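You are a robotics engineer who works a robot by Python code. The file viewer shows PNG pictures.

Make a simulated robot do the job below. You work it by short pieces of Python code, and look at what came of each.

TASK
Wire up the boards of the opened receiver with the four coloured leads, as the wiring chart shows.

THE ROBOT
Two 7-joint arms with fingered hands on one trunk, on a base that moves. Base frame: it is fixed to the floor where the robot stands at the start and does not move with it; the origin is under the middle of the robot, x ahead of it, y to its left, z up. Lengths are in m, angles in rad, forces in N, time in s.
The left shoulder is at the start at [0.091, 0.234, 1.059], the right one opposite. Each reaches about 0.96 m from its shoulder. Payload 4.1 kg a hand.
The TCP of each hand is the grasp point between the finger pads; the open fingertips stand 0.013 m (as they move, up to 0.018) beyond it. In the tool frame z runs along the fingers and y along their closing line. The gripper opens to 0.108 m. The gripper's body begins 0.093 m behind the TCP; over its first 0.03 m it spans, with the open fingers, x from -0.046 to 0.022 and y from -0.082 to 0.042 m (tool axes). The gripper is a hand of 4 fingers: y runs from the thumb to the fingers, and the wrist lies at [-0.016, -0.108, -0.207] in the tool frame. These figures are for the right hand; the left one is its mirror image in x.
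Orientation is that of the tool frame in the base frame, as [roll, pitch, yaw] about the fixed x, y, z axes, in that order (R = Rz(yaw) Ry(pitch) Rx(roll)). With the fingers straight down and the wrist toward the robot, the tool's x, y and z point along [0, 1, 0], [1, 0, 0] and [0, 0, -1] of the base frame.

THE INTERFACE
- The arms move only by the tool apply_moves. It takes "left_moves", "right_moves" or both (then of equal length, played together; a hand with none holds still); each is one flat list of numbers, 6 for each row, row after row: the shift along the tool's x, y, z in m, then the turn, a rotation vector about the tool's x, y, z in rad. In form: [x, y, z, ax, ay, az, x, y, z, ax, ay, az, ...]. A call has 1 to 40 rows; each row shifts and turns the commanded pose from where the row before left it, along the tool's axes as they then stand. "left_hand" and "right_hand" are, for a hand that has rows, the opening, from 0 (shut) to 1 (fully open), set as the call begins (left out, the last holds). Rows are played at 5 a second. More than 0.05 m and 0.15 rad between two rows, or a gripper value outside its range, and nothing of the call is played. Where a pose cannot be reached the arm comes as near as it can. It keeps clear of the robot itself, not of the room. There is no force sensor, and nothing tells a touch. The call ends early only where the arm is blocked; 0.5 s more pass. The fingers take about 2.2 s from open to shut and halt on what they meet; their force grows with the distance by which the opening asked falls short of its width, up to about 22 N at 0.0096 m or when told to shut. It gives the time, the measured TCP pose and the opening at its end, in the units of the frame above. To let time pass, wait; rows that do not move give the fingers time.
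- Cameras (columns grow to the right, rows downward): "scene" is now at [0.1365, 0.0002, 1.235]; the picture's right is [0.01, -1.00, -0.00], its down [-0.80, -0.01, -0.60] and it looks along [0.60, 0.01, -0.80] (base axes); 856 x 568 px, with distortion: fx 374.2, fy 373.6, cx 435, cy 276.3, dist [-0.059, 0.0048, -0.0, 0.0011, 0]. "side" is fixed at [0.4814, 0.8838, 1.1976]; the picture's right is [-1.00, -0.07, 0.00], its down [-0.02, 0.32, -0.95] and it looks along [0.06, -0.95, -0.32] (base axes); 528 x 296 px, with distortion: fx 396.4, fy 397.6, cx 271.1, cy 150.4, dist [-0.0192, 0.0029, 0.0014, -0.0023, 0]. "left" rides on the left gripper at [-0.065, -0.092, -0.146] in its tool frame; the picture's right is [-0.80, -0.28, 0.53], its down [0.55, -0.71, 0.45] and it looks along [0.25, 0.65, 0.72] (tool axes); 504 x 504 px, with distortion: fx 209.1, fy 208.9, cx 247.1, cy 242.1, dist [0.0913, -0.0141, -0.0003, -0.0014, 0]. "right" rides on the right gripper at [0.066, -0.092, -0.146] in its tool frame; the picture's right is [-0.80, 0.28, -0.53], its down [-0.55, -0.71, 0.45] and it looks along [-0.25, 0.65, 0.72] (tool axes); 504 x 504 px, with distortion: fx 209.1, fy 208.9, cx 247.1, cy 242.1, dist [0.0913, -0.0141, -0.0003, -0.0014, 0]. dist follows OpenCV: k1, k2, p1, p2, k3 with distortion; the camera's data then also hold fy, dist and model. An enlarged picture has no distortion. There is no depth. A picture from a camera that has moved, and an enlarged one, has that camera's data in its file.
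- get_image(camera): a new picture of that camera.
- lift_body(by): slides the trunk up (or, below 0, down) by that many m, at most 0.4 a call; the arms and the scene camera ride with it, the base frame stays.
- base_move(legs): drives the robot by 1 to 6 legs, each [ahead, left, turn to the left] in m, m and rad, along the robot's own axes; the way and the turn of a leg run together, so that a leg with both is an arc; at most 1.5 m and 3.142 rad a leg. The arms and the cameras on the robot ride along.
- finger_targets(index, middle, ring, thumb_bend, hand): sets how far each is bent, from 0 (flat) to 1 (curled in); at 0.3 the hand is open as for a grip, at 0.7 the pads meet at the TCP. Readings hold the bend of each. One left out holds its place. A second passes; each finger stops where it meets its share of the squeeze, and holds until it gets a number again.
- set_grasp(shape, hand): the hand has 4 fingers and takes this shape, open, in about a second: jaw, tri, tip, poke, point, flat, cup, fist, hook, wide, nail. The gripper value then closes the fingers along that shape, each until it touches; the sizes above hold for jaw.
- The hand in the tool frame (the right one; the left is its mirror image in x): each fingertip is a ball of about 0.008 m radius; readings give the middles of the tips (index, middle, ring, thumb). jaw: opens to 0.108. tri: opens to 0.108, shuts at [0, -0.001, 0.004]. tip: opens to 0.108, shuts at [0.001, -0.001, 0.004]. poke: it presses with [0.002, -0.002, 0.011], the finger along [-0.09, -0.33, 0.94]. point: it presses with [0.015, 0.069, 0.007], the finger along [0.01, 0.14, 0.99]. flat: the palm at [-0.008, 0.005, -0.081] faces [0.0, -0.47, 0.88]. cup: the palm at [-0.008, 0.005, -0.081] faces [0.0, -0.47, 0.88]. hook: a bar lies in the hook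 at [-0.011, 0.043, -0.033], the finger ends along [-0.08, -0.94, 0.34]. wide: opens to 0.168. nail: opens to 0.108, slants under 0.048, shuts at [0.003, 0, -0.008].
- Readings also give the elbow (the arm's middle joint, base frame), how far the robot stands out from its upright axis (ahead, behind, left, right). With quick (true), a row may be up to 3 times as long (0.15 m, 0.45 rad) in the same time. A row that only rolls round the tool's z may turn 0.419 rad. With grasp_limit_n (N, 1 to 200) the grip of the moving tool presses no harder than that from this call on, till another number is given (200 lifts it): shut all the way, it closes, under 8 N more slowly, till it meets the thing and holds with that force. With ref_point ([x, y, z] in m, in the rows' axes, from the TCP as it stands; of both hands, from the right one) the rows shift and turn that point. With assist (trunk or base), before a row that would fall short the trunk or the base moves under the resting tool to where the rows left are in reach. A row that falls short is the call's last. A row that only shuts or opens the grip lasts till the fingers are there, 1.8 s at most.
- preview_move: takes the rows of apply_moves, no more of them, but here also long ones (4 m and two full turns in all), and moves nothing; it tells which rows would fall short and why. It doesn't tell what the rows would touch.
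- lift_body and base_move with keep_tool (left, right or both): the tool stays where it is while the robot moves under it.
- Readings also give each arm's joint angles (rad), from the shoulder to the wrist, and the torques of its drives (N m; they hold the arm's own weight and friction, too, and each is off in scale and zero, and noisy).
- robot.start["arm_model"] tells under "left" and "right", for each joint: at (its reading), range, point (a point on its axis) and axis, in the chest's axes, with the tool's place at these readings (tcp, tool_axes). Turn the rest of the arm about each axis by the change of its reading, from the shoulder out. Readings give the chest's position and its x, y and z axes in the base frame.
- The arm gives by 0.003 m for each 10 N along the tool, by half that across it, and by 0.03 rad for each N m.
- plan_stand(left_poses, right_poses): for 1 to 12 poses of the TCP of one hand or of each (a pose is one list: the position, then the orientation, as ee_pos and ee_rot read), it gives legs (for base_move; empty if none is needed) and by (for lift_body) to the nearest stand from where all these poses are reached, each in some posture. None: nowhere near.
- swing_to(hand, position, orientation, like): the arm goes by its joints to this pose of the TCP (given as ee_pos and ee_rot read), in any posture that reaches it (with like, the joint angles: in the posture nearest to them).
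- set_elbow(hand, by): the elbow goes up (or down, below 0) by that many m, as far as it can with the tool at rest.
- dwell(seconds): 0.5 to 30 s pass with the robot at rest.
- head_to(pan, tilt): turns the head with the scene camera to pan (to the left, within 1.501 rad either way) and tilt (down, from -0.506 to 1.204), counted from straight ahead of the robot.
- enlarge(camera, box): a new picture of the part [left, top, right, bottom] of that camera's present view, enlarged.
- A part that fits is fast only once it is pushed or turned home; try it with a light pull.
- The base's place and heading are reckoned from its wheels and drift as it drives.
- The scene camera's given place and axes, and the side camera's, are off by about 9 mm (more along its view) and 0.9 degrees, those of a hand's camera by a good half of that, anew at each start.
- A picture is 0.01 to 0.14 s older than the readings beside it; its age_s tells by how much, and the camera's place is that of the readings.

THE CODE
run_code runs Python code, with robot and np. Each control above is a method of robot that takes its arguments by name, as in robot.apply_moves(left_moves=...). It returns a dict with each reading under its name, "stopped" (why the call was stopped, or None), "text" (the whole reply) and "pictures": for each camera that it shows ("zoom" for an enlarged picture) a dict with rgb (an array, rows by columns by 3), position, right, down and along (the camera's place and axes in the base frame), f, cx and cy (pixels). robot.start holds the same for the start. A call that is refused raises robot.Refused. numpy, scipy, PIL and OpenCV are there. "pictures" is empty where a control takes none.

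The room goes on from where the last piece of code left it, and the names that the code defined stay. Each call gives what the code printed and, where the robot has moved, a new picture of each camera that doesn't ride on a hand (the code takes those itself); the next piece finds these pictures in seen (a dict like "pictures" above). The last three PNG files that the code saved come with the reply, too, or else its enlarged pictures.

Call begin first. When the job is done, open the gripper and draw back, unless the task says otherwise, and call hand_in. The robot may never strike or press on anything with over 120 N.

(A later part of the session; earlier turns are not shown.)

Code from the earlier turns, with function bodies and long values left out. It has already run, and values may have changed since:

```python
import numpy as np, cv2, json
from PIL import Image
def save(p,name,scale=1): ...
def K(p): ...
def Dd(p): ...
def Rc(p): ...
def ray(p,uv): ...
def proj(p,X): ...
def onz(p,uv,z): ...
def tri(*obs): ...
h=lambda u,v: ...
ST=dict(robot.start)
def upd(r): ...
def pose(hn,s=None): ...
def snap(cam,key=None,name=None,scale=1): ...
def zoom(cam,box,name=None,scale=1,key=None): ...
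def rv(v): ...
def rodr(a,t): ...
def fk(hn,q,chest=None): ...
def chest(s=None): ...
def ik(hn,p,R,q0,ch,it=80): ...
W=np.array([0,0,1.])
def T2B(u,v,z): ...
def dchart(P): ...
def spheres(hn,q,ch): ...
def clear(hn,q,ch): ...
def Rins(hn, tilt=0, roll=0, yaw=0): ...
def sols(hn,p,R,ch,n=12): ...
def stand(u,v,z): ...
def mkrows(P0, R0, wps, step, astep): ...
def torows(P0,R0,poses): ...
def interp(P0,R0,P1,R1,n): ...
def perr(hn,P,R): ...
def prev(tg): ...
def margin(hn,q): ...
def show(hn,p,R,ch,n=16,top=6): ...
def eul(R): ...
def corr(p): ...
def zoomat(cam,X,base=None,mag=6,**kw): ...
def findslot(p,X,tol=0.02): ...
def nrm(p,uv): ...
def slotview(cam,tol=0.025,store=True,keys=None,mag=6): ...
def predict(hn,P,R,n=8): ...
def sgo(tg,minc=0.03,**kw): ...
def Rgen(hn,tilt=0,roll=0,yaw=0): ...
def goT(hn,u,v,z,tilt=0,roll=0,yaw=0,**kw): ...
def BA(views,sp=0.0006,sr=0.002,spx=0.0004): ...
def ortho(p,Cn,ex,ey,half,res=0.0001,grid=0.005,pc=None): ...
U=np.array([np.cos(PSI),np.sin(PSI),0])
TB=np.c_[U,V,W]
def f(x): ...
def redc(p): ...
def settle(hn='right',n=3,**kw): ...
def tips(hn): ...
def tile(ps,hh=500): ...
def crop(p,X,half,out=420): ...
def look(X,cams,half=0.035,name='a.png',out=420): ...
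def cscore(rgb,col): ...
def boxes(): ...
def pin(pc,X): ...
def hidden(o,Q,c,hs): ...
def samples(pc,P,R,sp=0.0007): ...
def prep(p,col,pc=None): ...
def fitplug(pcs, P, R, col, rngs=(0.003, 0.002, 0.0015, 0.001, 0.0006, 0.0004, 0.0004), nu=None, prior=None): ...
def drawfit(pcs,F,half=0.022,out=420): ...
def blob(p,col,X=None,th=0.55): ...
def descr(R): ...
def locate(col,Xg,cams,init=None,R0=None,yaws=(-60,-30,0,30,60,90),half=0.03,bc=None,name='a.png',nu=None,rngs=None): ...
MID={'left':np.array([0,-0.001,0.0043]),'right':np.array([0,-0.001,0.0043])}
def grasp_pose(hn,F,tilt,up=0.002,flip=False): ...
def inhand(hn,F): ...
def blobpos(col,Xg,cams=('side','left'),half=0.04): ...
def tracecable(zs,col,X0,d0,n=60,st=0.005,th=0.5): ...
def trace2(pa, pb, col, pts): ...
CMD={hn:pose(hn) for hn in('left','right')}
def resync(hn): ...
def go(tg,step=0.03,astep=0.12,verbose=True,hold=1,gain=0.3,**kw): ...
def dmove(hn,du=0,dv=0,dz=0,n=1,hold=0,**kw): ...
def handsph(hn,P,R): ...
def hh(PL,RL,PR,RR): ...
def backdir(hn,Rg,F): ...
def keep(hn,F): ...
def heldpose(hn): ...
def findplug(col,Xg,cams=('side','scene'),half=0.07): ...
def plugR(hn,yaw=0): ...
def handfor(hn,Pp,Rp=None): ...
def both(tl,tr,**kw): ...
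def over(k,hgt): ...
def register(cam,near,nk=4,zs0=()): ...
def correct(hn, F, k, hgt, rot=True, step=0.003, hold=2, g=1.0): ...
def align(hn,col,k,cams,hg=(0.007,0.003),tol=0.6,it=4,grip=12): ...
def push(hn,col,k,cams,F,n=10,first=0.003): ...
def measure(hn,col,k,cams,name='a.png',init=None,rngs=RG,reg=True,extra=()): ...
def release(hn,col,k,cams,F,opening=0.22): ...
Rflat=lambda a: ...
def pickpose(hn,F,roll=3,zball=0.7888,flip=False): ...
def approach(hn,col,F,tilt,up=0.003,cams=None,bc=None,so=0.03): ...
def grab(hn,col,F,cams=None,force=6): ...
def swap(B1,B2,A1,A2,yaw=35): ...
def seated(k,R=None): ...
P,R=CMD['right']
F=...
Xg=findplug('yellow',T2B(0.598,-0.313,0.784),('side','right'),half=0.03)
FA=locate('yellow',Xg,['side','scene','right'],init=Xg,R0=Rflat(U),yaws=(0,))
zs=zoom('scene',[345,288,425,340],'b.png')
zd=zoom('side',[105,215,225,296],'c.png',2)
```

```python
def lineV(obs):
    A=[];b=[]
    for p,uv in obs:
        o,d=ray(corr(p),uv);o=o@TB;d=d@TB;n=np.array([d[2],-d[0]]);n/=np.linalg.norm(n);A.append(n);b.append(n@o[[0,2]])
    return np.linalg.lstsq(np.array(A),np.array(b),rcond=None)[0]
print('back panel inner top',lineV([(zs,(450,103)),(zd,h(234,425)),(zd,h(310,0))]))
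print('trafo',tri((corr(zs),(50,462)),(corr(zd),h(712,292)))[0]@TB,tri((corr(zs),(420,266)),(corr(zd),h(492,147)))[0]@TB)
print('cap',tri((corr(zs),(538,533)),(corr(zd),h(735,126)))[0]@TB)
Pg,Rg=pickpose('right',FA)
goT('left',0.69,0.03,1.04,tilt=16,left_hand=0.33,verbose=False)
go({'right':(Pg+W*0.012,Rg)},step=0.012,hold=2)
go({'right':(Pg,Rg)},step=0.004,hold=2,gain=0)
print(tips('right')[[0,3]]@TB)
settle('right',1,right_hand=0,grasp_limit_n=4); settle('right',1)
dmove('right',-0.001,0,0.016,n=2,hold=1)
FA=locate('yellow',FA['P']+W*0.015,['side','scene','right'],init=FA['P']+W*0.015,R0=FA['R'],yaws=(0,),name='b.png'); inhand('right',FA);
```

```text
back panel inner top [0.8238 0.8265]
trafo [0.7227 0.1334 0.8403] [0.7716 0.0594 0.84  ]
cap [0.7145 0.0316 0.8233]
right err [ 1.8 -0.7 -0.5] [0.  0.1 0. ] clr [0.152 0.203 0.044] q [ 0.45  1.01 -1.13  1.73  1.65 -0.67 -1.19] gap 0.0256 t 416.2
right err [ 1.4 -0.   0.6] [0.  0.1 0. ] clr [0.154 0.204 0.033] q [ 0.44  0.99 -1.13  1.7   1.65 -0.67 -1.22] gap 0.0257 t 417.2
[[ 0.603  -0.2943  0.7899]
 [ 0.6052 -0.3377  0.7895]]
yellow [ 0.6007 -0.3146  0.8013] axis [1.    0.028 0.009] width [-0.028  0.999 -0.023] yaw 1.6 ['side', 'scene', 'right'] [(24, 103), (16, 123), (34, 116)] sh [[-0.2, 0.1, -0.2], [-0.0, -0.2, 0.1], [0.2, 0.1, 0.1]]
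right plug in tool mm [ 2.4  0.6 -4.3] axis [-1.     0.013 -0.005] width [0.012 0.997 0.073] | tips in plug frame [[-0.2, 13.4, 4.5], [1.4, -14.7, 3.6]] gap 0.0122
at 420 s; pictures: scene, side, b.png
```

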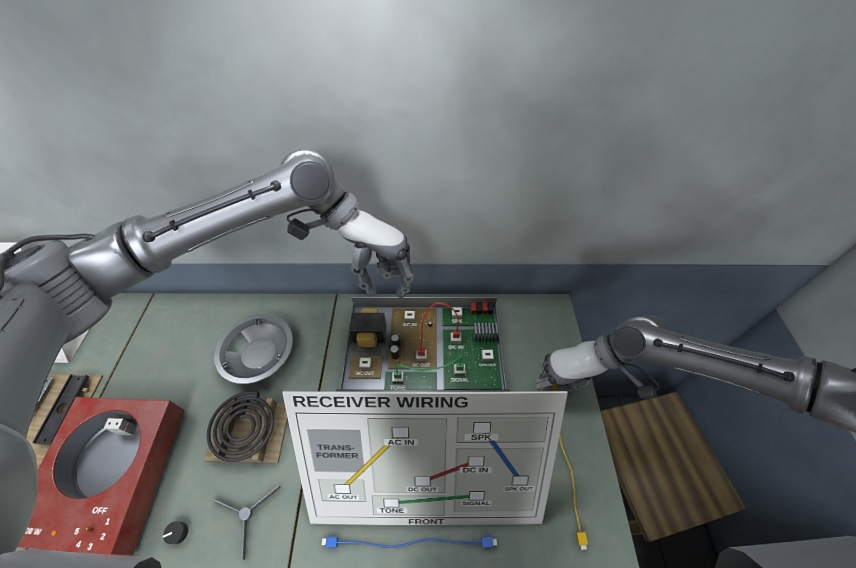

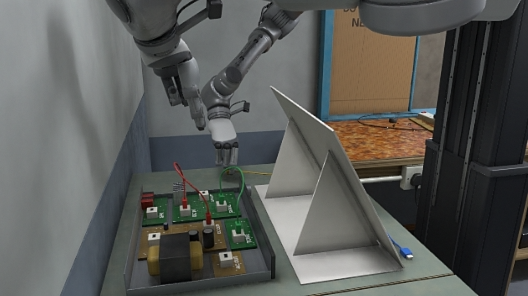

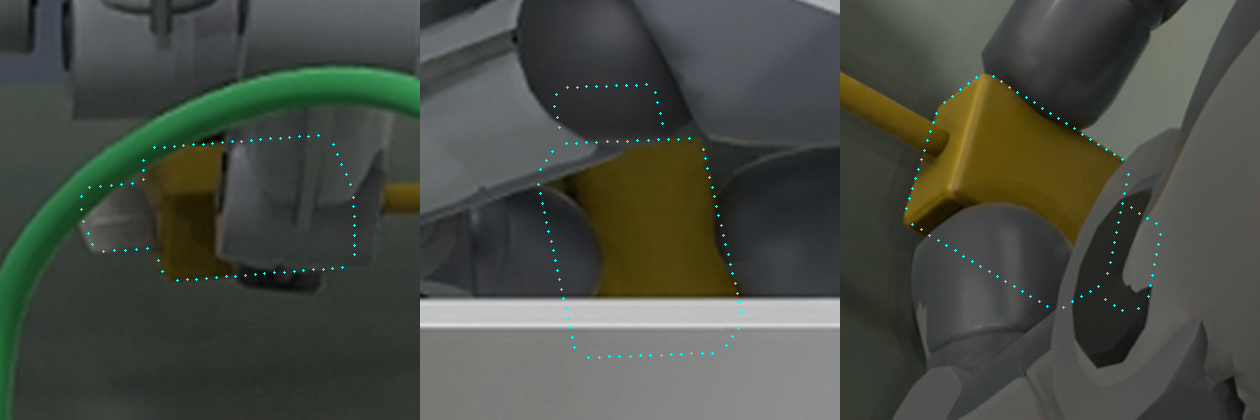

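```python
keep('right',FA)
goT('right',0.582,-0.33,0.87,roll=3,step=0.015,hold=0,verbose=False)
goT('right',0.535,-0.35,0.97,roll=3,step=0.02,hold=0,verbose=False)
goT('right',0.51,-0.355,1.06,step=0.02,hold=0,verbose=False)
goT('right',0.68,-0.33,1.17,tilt=-10,step=0.025,hold=0)
goT('right',0.705,-0.14,1.245,tilt=-15,yaw=10,step=0.025,hold=8)
print(ST['right_fingertips'])
Xg=findplug('yellow',T2B(0.64,-0.15,1.0),('side','left'))
FB=locate('yellow',Xg,['side','scene','left'],init=Xg)
```

```text
right err [ 1.2  1.7 -1.1] [-0.1  0.3  0.1] clr [0.222 0.157 0.421] q [ 0.77  1.46 -0.73  2.24  1.85 -0.96 -0.76] gap 0.012 t 427.3
right err [1.2 0.1 0.2] [ 0.1 -0.2 -0.2] clr [0.284 0.14  0.495] q [ 1.15  1.06 -0.85  2.25  1.63 -1.1  -0.42] gap 0.012 t 432.1
[[0.0025, 0.0134, -0.0085], [-0.0094, -0.0029, -0.0594], [-0.0269, -0.0058, -0.0662], [0.0008, -0.0137, -0.009]]
found [ 0.6044 -0.1946  1.0001] [0.0011, 0.0011]
yellow [ 0.6044 -0.1946  1.0001] axis [ 0.  0. -1.] width [-0.866  0.5    0.   ] yaw 60.0 ['side', 'scene', 'left'] [(0, 120), (0, 86), (0, 118)] sh [[0.0, 0.0, 0.0], [0.0, 0.0, 0.0], [0.0, 0.0, 0.0]]
at 436 s; pictures: scene, side, a.png
```

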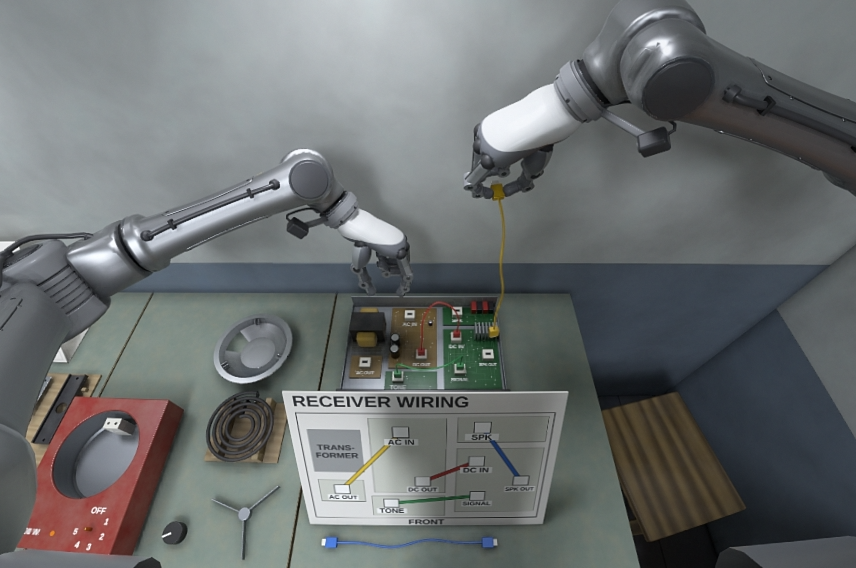

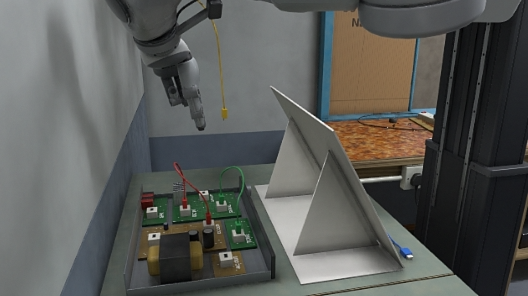

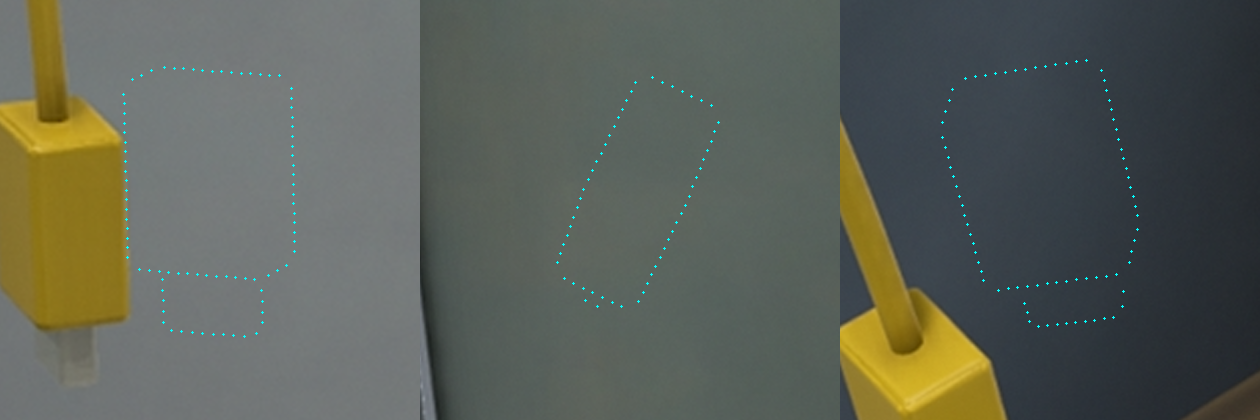

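```python
Xg=findplug('yellow',T2B(0.625,-0.15,1.0),('side','scene','left'),half=0.05)
FB=locate('yellow',Xg,['side','scene','left'],init=Xg); print(ST['t'],ST['right_finger_gap'])
```

```text
found [ 0.6285 -0.1594  1.0023] [0.0004, 0.0004, 0.0005]
yellow [ 0.6286 -0.159   1.0026] axis [ 0.008 -0.043 -0.999] width [-0.187  0.981 -0.044] yaw 10.8 ['side', 'scene', 'left'] [(80, 103), (53, 81), (76, 99)] sh [[0.3, -0.0, -0.5], [-0.1, -0.3, 0.2], [-0.2, 0.3, 0.3]]
432.1 0.012
at 436 s; pictures: a.png
```

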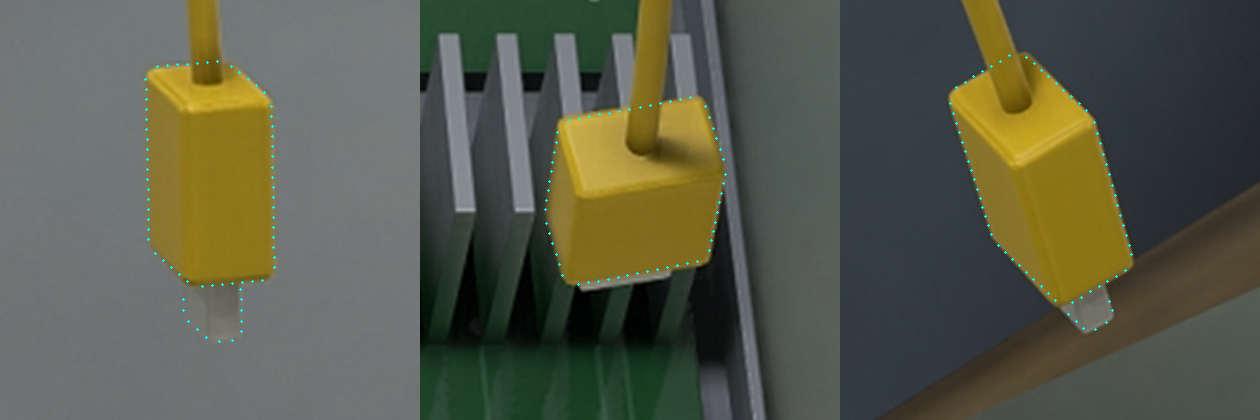

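```python
FB=approach('left','yellow',FB,14,bc=('side','scene','left'))
```

```text
hand gaps (np.float64(0.043), np.int64(20), np.int64(1)) (np.float64(0.045), np.int64(20), np.int64(1)) (np.float64(0.113), np.int64(19), np.int64(1))
left err [-0.4 -1.5  0.5] [-0.2  0.2 -0. ] clr [0.1   0.127 0.258] q [ 0.88  0.46 -1.11  1.85  1.23 -1.01  0.04] gap 0.0357 t 439.1
found [ 0.6329 -0.1556  1.0014] [0.0006, 0.0006, 0.0008]
yellow [ 0.6328 -0.1555  1.0015] axis [ 0.024 -0.029 -0.999] width [-0.163  0.986 -0.033] yaw 9.4 ['side', 'scene', 'left'] [(82, 103), (53, 80), (31, 78)] sh [[-0.2, -0.0, 0.1], [-0.2, -0.6, 0.3], [0.4, 0.6, -0.4]]
yellow [ 0.6281 -0.1572  1.0008] axis [ 0.004 -0.044 -0.999] width [-0.205  0.978 -0.044] yaw 11.9 ['side', 'scene', 'left'] [(29, 107), (16, 82), (12, 79)] sh [[0.8, -0.2, 0.5], [0.0, -0.6, 0.1], [-0.9, 0.8, -0.6]]
left err [-1.1 -1.3  0.5] [ 0.1 -0.   0.1] clr [0.094 0.152 0.257] q [ 0.87  0.46 -1.14  1.92  1.15 -1.03  0.09] gap 0.0357 t 440.8
yellow [ 0.6297 -0.157   1.0017] axis [-0.004 -0.027 -1.   ] width [-0.079  0.997 -0.026] yaw 4.5 ['side', 'scene', 'left'] [(10, 100), (69, 82), (63, 82)] sh [[0.9, -0.2, 0.2], [-0.7, 0.2, -0.3], [-0.2, -0.0, 0.1]]
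left plug in tool mm [-1.1 -1.2  8. ] axis [ 0.215 -0.005  0.977] width [ 0.083 -0.996 -0.023] | tips in plug frame [[-3.3, -26.2, 3.9], [-3.9, 25.2, 2.8]] gap 0.0357
at 441 s; pictures: scene, side, a.png
```

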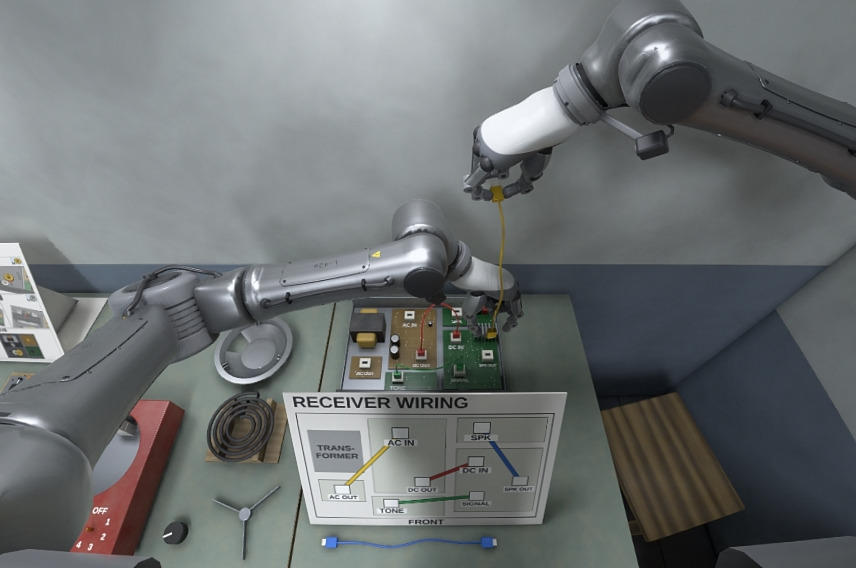

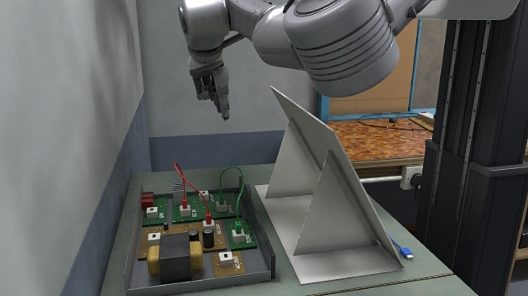

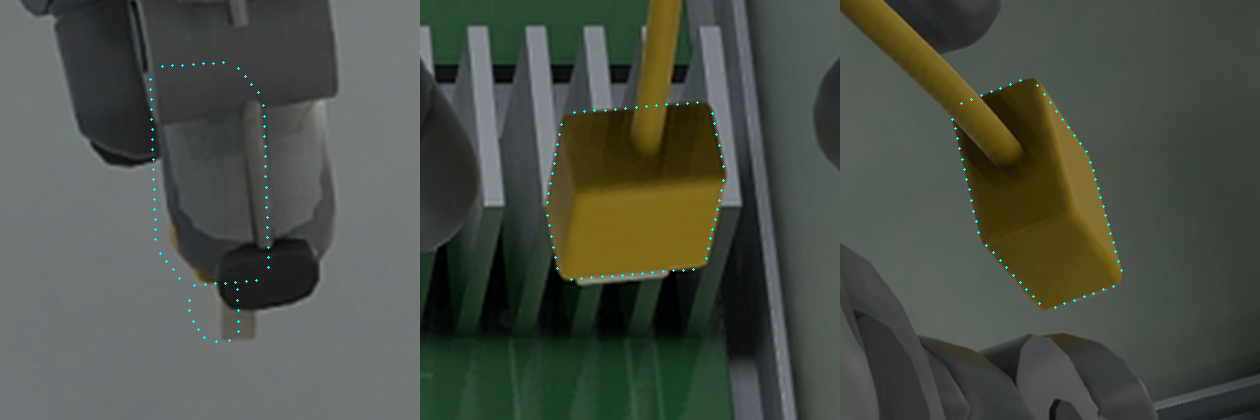

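```python
def recentre(hn,col,F,tilt,up=0.003,cams=None,hold=4):
    Pg,Rg=grasp_pose(hn,F,tilt,up); go({hn:(Pg,Rg)},step=0.004,astep=0.04,hold=hold)
    cams=cams or ['side','scene',hn]; zs=look(F['P'],cams,half=0.03,name=None); pcs=[prep(z,col) for z in zs.values()]
    Fs=[fitplug(pcs,F['P']+d,F['R'],col) for d in(0*U,0.003*U,-0.003*U,0.002*W,-0.002*W)]; F=max(Fs,key=lambda f:f['score'])
    Image.fromarray(drawfit(pcs,F)).save('a.png'); print((F['P']@TB).round(4),descr(F['R']),F['inl']); inhand(hn,F); return F
FB=recentre('left','yellow',FB,18)
```

```text
left err [ 0.9 -0.2 -0.5] [ 0.1 -0.2  0. ] clr [0.103 0.126 0.254] q [ 0.91  0.44 -1.12  1.84  1.37 -1.05 -0.06] gap 0.0357 t 443.2
[ 0.6331 -0.1572  1.0008] axis [-0.011 -0.027 -1.   ] width [-0.1    0.995 -0.026] yaw 5.7 [(40, 100), (72, 82), (54, 79)]
left plug in tool mm [ 3.4 -0.8  6.7] axis [0.3   0.002 0.954] width [-0.019 -1.     0.008] | tips in plug frame [[-3.2, -26.0, -3.3], [-3.7, 25.2, 1.2]] gap 0.0357
at 443 s; pictures: scene, side, a.png
```

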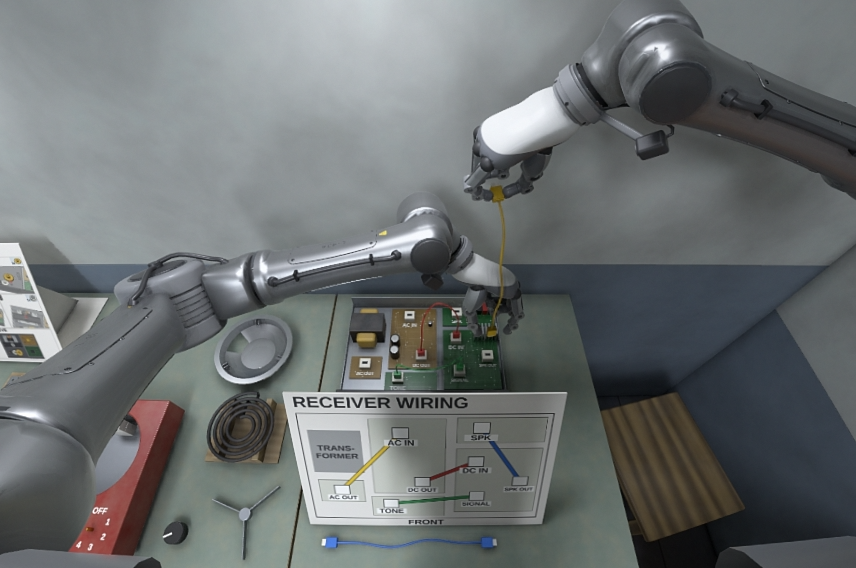

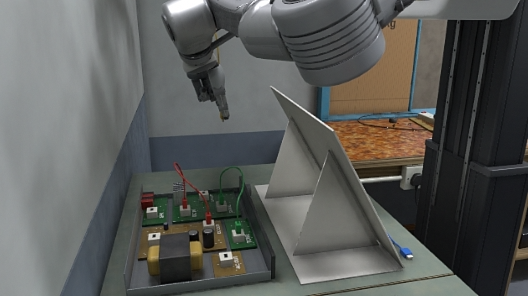

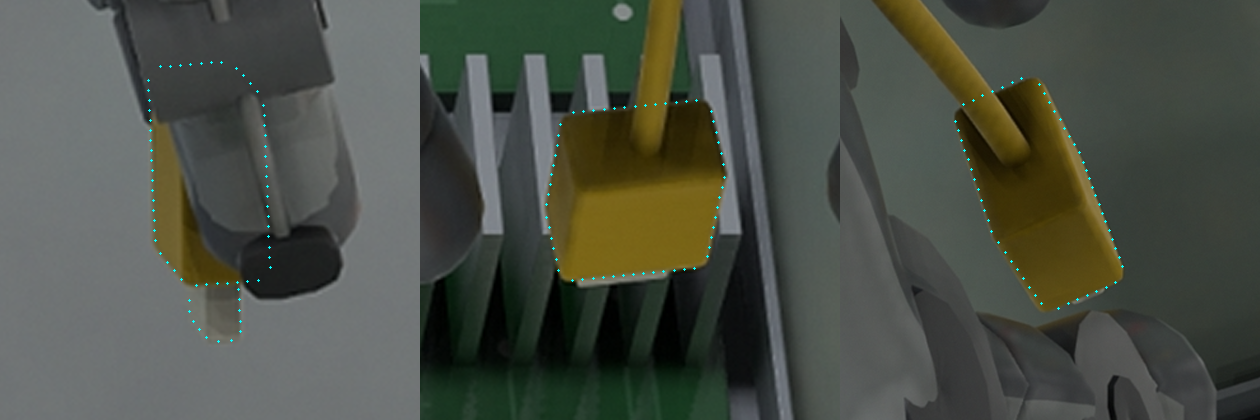

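```python
MID['left']=np.array([-0.0005,-0.001,0.0043])
FB=recentre('left','yellow',FB,17.5,hold=2)
tw=((tips('left')[[0,3]]-FB['P'])@FB['R']*1000)
if abs(tw[:,2].mean()-0.8)<1.3: FB=grab('left','yellow',FB)
```

```text
left err [-0.  -0.9 -1.5] [ 0.1 -0.2 -0.1] clr [0.102 0.124 0.253] q [ 0.91  0.44 -1.12  1.83  1.36 -1.05 -0.04] gap 0.0357 t 444.4
[ 0.6333 -0.1575  1.0005] axis [-0.017 -0.03  -0.999] width [-0.113  0.993 -0.028] yaw 6.5 [(21, 99), (70, 82), (58, 79)]
left plug in tool mm [ 0.2 -1.5  6. ] axis [0.291 0.004 0.957] width [-0.014 -1.     0.008] | tips in plug frame [[-1.5, -26.8, -0.4], [-2.2, 24.5, 3.8]] gap 0.0357
yellow [ 0.6338 -0.1595  1.0008] axis [-0.019 -0.028 -0.999] width [-0.115  0.993 -0.025] yaw 6.6 ['side', 'scene', 'left'] [(33, 99), (57, 82), (38, 80)] sh [[0.3, -0.0, 0.0], [-0.0, -0.1, -0.1], [-0.3, 0.1, 0.1]]
left plug in tool mm [0.4 0.7 5.7] axis [0.294 0.001 0.956] width [-0.019 -1.     0.006] | tips in plug frame [[-2.1, -13.8, -1.1], [-3.0, 13.9, 0.1]] gap 0.0157
at 447 s; pictures: scene, side, a.png
```

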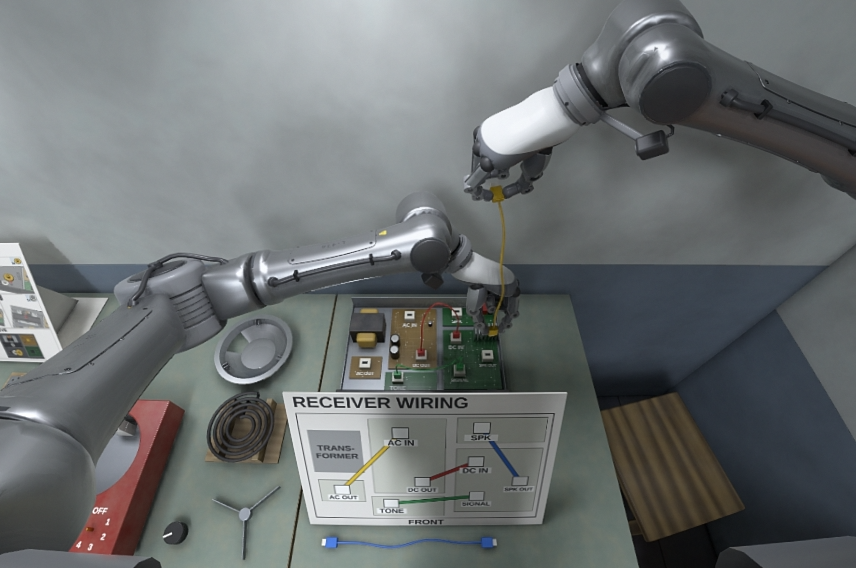

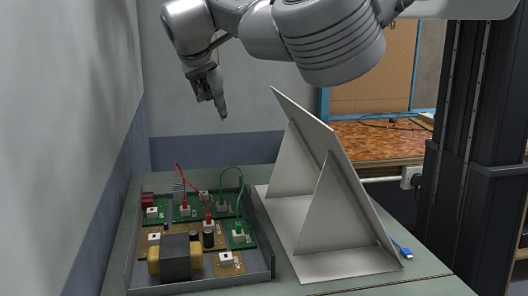

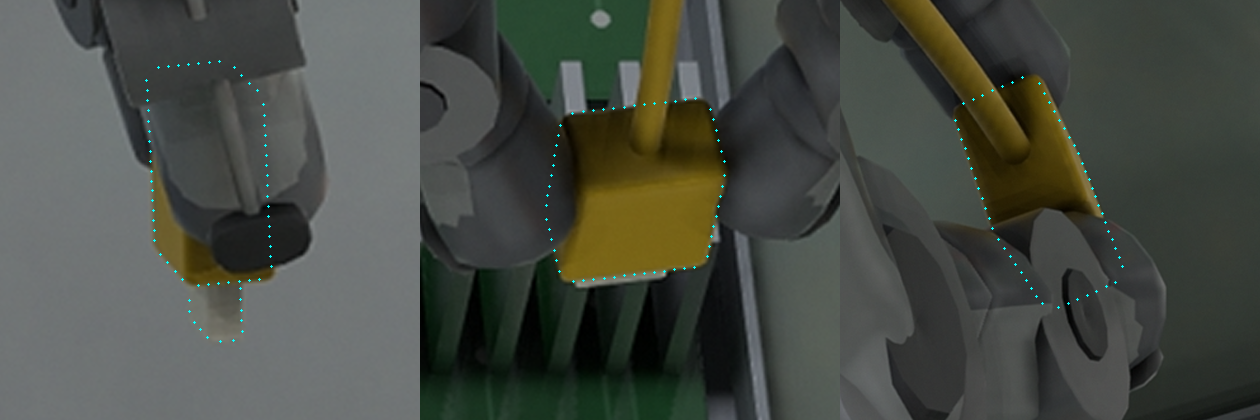

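```python
r=swap(T2B(0.645,-0.11,1.08),T2B(0.67,-0.07,1.19),T2B(0.70,-0.24,1.19),T2B(0.67,-0.215,1.10))
print(ST['left_finger_gap'],ST['left_fingertips'])
if r and ST['left_finger_gap']>0.007:
    settle('right',1,right_hand=0.45,grasp_limit_n=200)
    goT('right',0.68,-0.30,1.10,tilt=15,step=0.025,hold=0,verbose=False)
    upd(robot.set_grasp(shape='tip',hand='right'))
    settle('right',6,right_hand=0.33)
    upd(robot.dwell(seconds=3))
    Xg=findplug('yellow',T2B(0.65,-0.13,1.03),('side','scene','right'))
    FA=locate('yellow',Xg,['side','scene','right'],init=Xg); print(ST['left_finger_gap'],ST['left_fingertips'],ST['t'])
```

```text
hand gap 0.046
hand gap 0.062
left err [1.4 0.5 1. ] [-0.   0.3  0.2] clr [0.226 0.128 0.434] q [ 1.01  0.75 -0.86  2.22  1.28 -1.2   0.64] gap 0.0157 t 451.0
right err [-0.4  1.8  0. ] [ 0.1 -0.1  0.3] clr [0.168 0.124 0.345] q [ 0.79  1.14 -0.86  2.11  1.86 -0.96 -0.65] gap 0.0117 t 451.0
0.0157 [[-0.001, 0.0145, 0.004], [0.0099, -0.0027, -0.0629], [0.0269, -0.004, -0.0707], [-0.0006, -0.0132, 0.0029]]
found [ 0.6668 -0.1309  1.0261] [0.0006, 0.0005, 0.0007]
yellow [ 0.6667 -0.1311  1.0261] axis [ 0.004 -0.304 -0.953] width [ 0.132  0.945 -0.301] yaw -7.9 ['side', 'scene', 'right'] [(76, 98), (65, 97), (65, 97)] sh [[0.3, 0.1, -0.6], [-0.4, -0.3, 0.2], [0.0, 0.2, 0.4]]
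0.0161 [[-0.001, 0.0145, 0.004], [0.0099, -0.0027, -0.0629], [0.0269, -0.004, -0.0707], [-0.0002, -0.0136, 0.0022]] 462.8
at 463 s; pictures: scene, side, a.png
```

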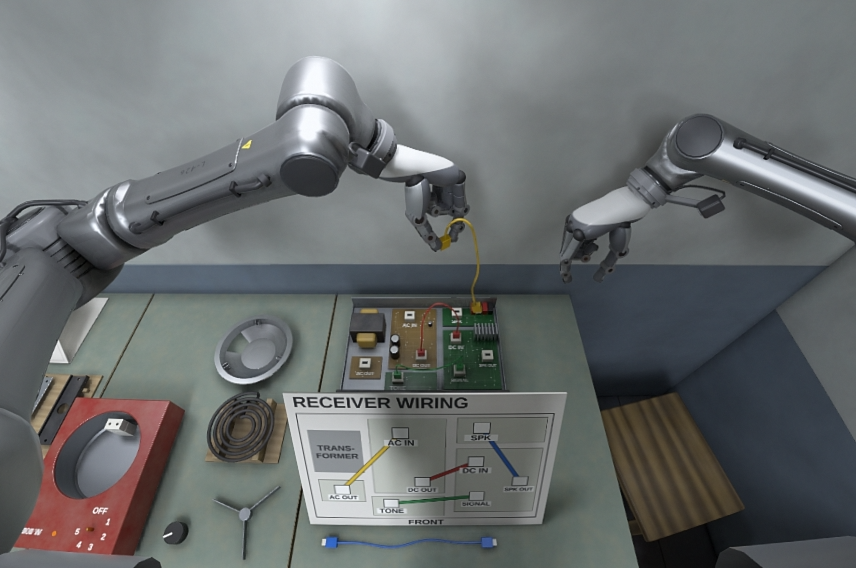

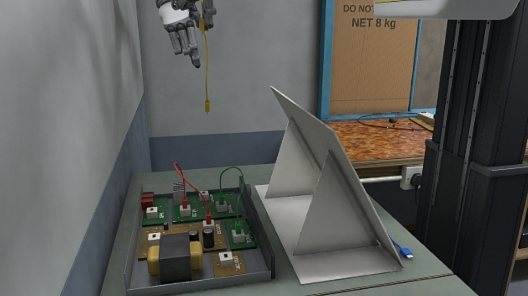

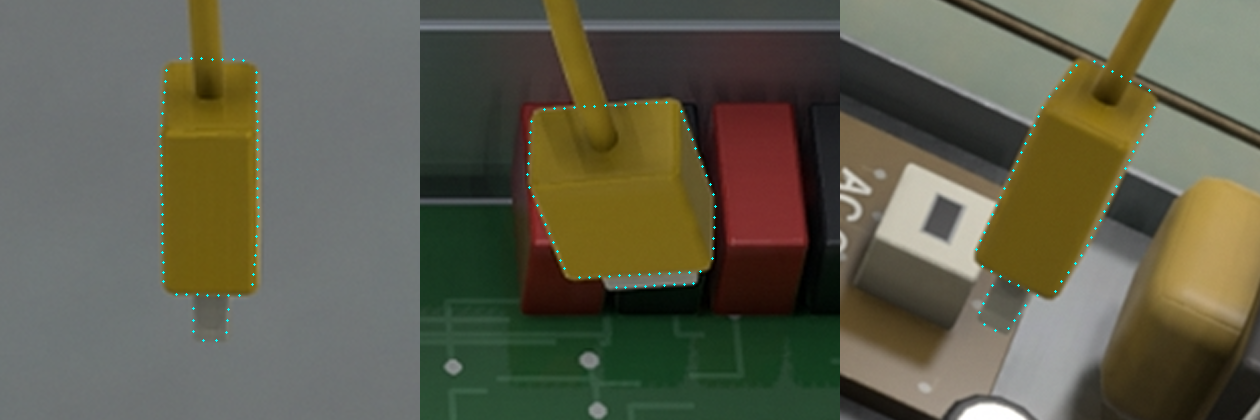

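```python
FA2=approach('right','yellow',FA,16,up=0.002,bc=('side','scene','right'))
```

```text
hand gaps (np.float64(0.026), np.int64(1), np.int64(18)) (np.float64(0.043), np.int64(1), np.int64(18)) (np.float64(0.082), np.int64(0), np.int64(4))
right err [-0.7 -0.1  0.6] [ 0.  -0.   0.1] clr [0.181 0.073 0.274] q [ 1.05  0.76 -1.16  1.88  1.49 -1.24 -0.07] gap 0.0352 t 466.6
found [ 0.6671 -0.1308  1.0255] [0.0002, 0.0004, 0.0004]
yellow [ 0.667  -0.1311  1.0258] axis [ 0.008 -0.296 -0.955] width [ 0.137  0.946 -0.292] yaw -8.3 ['side', 'scene', 'right'] [(77, 98), (60, 97), (43, 80)] sh [[0.0, 0.0, -0.3], [-0.4, -0.2, 0.1], [0.4, 0.2, 0.2]]
yellow [ 0.667  -0.1311  1.0257] axis [ 0.008 -0.296 -0.955] width [ 0.137  0.947 -0.292] yaw -8.2 ['side', 'scene', 'right'] [(78, 99), (63, 97), (43, 80)] sh [[0.0, 0.0, -0.3], [-0.4, -0.2, 0.1], [0.4, 0.2, 0.2]]
right err [-0.8 -0.4  0.8] [-0.   0.4 -0.3] clr [0.152 0.103 0.273] q [ 1.03  0.79 -1.19  1.99  1.45 -1.21  0.01] gap 0.0352 t 468.3
yellow [ 0.6667 -0.1311  1.0258] axis [-0.01  -0.285 -0.959] width [ 0.08   0.955 -0.285] yaw -4.8 ['side', 'scene', 'right'] [(23, 98), (71, 98), (65, 80)] sh [[-0.2, 0.1, -0.5], [-0.0, -0.5, 0.1], [0.2, 0.3, 0.4]]
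right plug in tool mm [-1.1 -0.3  6.7] axis [-0.265  0.01   0.964] width [0.06  0.998 0.006] | tips in plug frame [[-1.4, 25.4, 0.8], [-3.8, -24.8, -0.2]] gap 0.0352
at 468 s; pictures: scene, side, a.png
```

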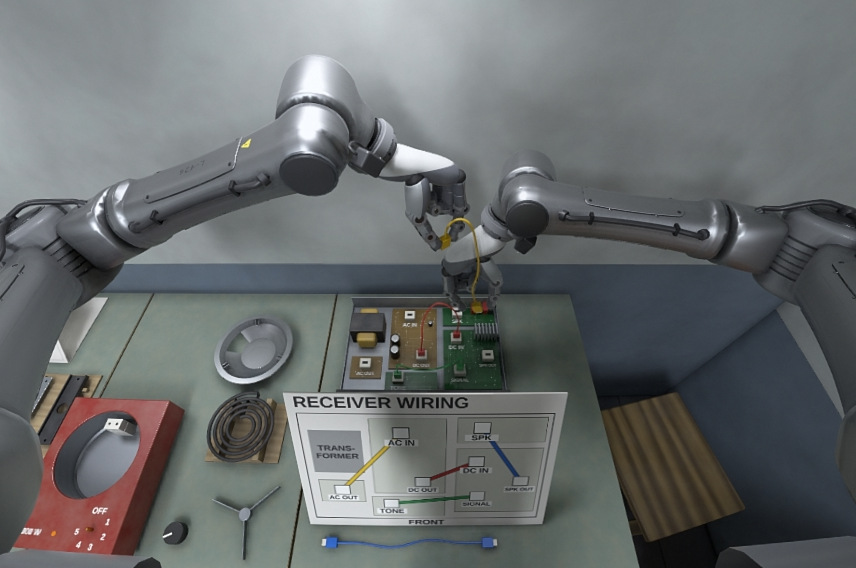

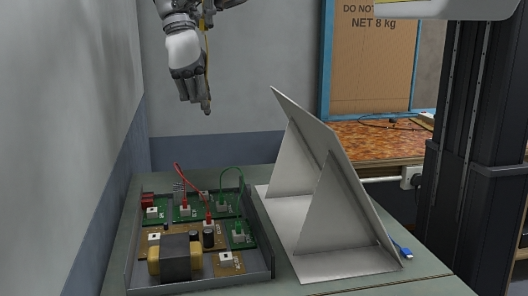

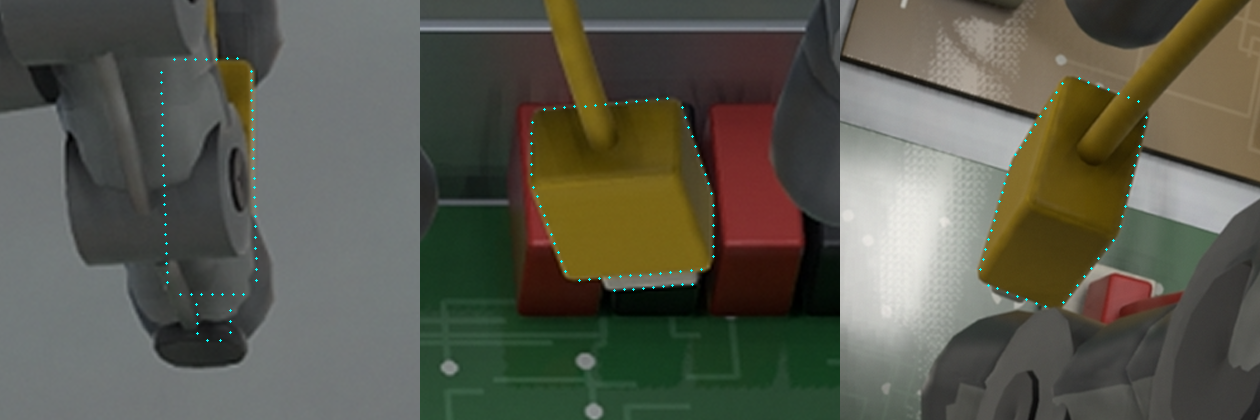

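```python
FA=grab('right','yellow',FA2)
P,R=heldpose('left')
FB=locate('yellow',P,['side','scene','left'],init=P,R0=R,yaws=(0,),name=None); inhand('left',FB); keep('left',FB)
r=both(handfor('left',T2B(0.66,0.03,1.12)),handfor('right',T2B(0.665,-0.115,1.03)),step=0.02,astep=0.1,hold=0)
if r: r=both(handfor('left',T2B(0.66,0.097,0.97)),handfor('right',T2B(0.665,-0.04,0.99)),step=0.025,hold=0)
if r: r=both(handfor('left',over('acout',0.045)),handfor('right',T2B(0.665,-0.025,0.94)),step=0.02)
F=measure('left','yellow','acout',['scene','left','side'],name='b.png'); inhand('left',F)
zoom('scene',[310,250,490,385],'c.png',1.2);
```

```text
yellow [ 0.6665 -0.1314  1.0266] axis [-0.012 -0.281 -0.96 ] width [ 0.035  0.959 -0.282] yaw -2.1 ['side', 'scene', 'right'] [(14, 98), (70, 100), (40, 81)] sh [[0.4, 0.0, -0.2], [-0.3, -0.4, -0.2], [-0.1, 0.3, 0.4]]
right plug in tool mm [-0.8 -0.9  6.1] axis [-0.263  0.013  0.965] width [0.104 0.994 0.015] | tips in plug frame [[-2.8, 11.4, -0.9], [-3.9, -14.7, -1.6]] gap 0.0127
yellow [ 0.6712 -0.0695  1.1889] axis [ 0.055  0.05  -0.997] width [-0.567  0.824  0.01 ] yaw 34.5 ['side', 'scene', 'left'] [(55, 123), (67, 99), (29, 80)] sh [[0.4, 0.0, -0.1], [0.1, 0.4, 0.1], [-0.5, -0.5, 0.0]]
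left plug in tool mm [0.6 1.6 6.9] axis [ 0.368 -0.009  0.93 ] width [-0.012 -1.    -0.004] | tips in plug frame [[-3.4, -12.9, -0.5], [-4.5, 15.2, 1.2]] gap 0.0159
hand gap 0.035
left err [-0.  -0.4 -0.5] [-0.4  0.  -0.1] clr [0.191 0.075 0.371] q [ 0.92  0.83 -0.8   1.95  1.86 -1.35 -0.32] gap 0.0167 t 472.5
right err [-0.5 -1.6 -0. ] [-0.  -0.4 -0.2] clr [0.148 0.106 0.284] q [ 0.9   0.84 -1.07  2.    1.56 -1.03 -0.21] gap 0.0121 t 472.5
hand gap 0.053
left err [-0.7  1.4  1.5] [0.2 0.1 0.1] clr [0.143 0.073 0.221] q [ 0.73  0.82 -0.88  1.76  1.76 -1.3  -0.65] gap 0.0157 t 475.1
right err [0.1 1.3 0.1] [-0.2 -0.1  0. ] clr [0.13  0.105 0.242] q [ 0.91  0.64 -1.15  1.88  1.43 -1.   -0.14] gap 0.0095 t 475.1
hand gap 0.047
left err [0.7 1.3 0.1] [-0.1  0.  -0.1] clr [0.119 0.071 0.119] q [ 0.66  0.69 -0.94  1.52  1.68 -1.24 -0.84] gap 0.0159 t 477.0
right err [ 0.3 -1.4  0.7] [-0.2 -0.1 -0. ] clr [0.105 0.104 0.193] q [ 0.87  0.57 -1.19  1.77  1.38 -0.95 -0.2 ] gap 0.0096 t 477.0
acout: tip-slot mm [ 1.1   1.45 44.38] lean u,v/yaw [-2.9 -0.2 -0.3] [(60, 84), (39, 80), (9, 99)] [108, 95, 108] t 477.0 gap 0.0159
left plug in tool mm [2.  1.3 7.1] axis [ 0.321 -0.006  0.947] width [-0.007 -1.    -0.003] | tips in plug frame [[-4.0, -13.1, -1.9], [-5.3, 15.0, -0.4]] gap 0.0159
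at 477 s; pictures: scene, side, a.png, b.png, c.png
```

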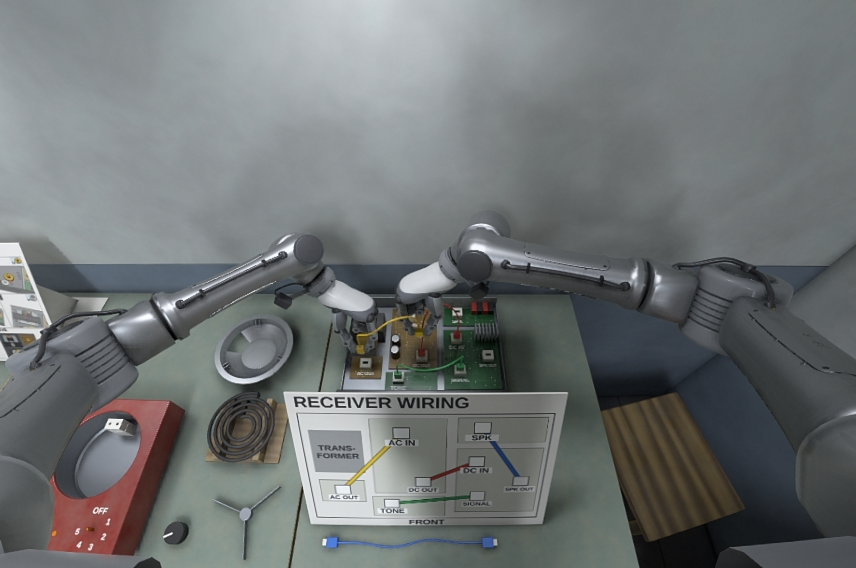

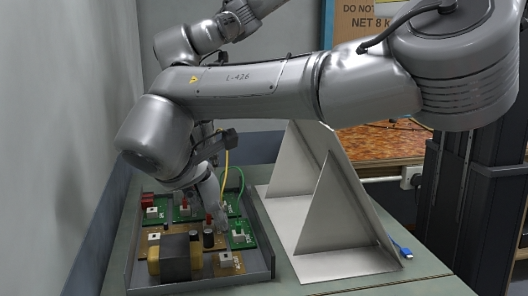

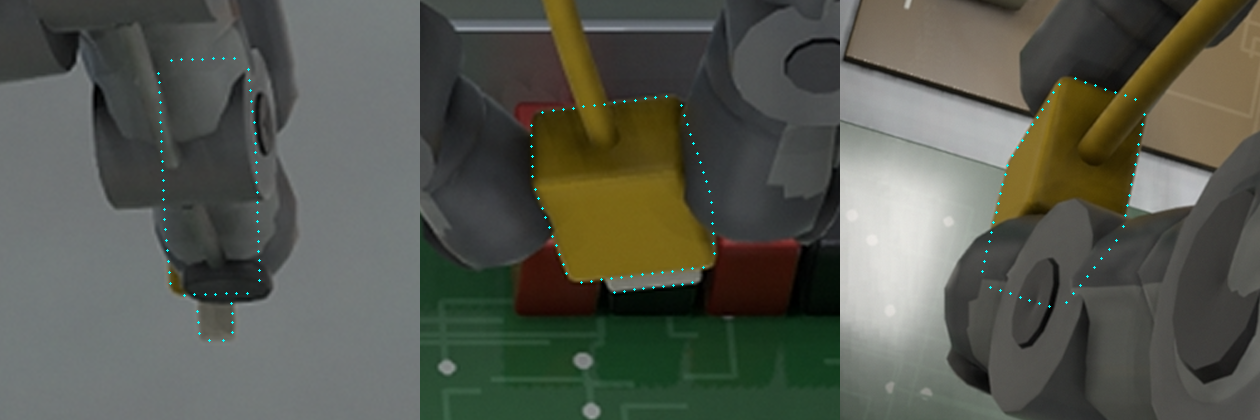

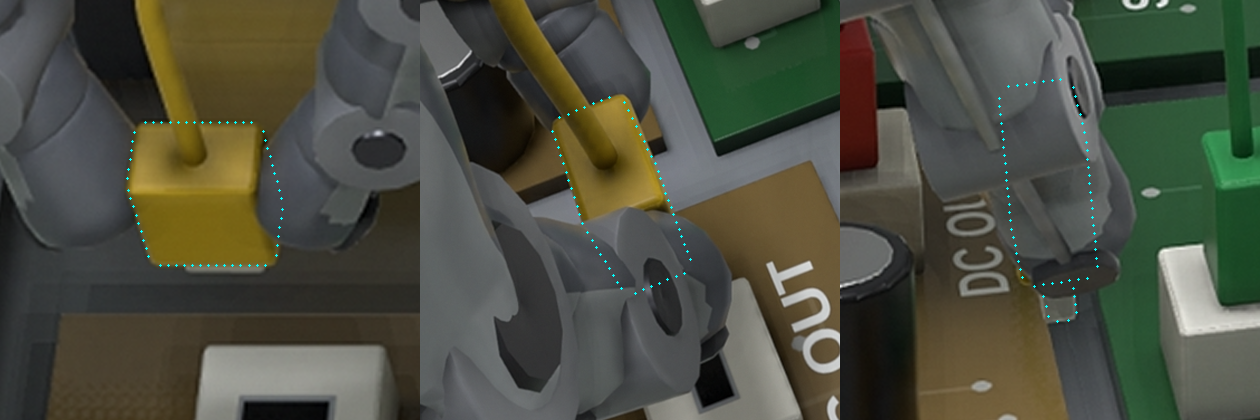

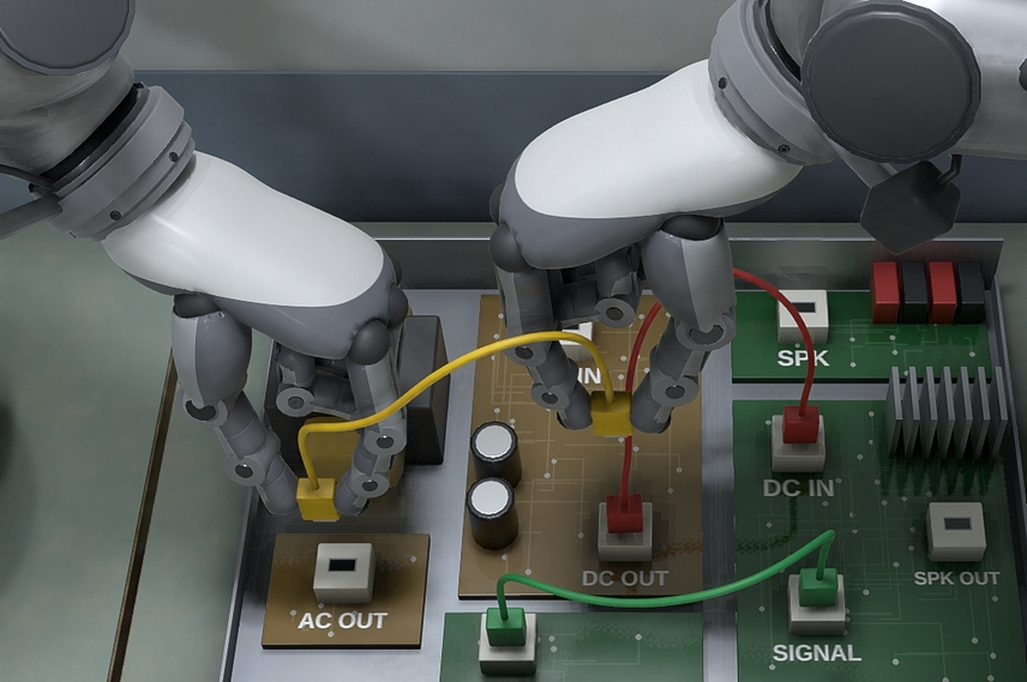

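```python
keep('left',F)
r=both(handfor('left',over('acout',0.02)),handfor('right',T2B(0.662,-0.018,0.915)),step=0.012,hold=0)
F=align('left','yellow','acout',['scene','left','side'],grip=10,it=3,tol=0.8)
```

```text
hand gap 0.04
left err [ 1.3 -0.5  0.2] [-0.3  0.  -0.4] clr [0.111 0.08  0.095] q [ 0.64  0.69 -0.97  1.51  1.65 -1.18 -0.88] gap 0.0162 t 478.1
right err [-0.8  1.2 -0.4] [ 0.2  0.2 -0. ] clr [0.095 0.106 0.167] q [ 0.84  0.54 -1.2   1.72  1.37 -0.92 -0.23] gap 0.0096 t 478.1
acout: tip-slot mm [-2.7   0.33  9.2 ] lean u,v/yaw [-1.1  0.4 -1.7] [(51, 82), (30, 81), (15, 99)] [96, 90, 88] t 479.4 gap 0.0154
acout: tip-slot mm [-2.07 -0.1   2.82] lean u,v/yaw [-6.2  0.5 -2.9] [(59, 97), (44, 81), (16, 99)] [118, 116, 118, 117, 119] t 480.9 gap 0.0156
acout: tip-slot mm [-0.49 -0.34  2.95] lean u,v/yaw [-5.  -1.   0.4] [(58, 99), (47, 83), (2, 99)] [83, 104, 107] t 482.6 gap 0.0141
left plug in tool mm [-0.3  1.6  6.6] axis [0.128 0.    0.992] width [ 0.039 -0.999 -0.005] | tips in plug frame [[-2.1, -12.8, 0.5], [-4.3, 15.2, 0.1]] gap 0.0141
[14.3, 7.53, 7.64, 3.66, -0.07, 0.42, -0.17]
at 483 s; pictures: scene, side, a.png
```

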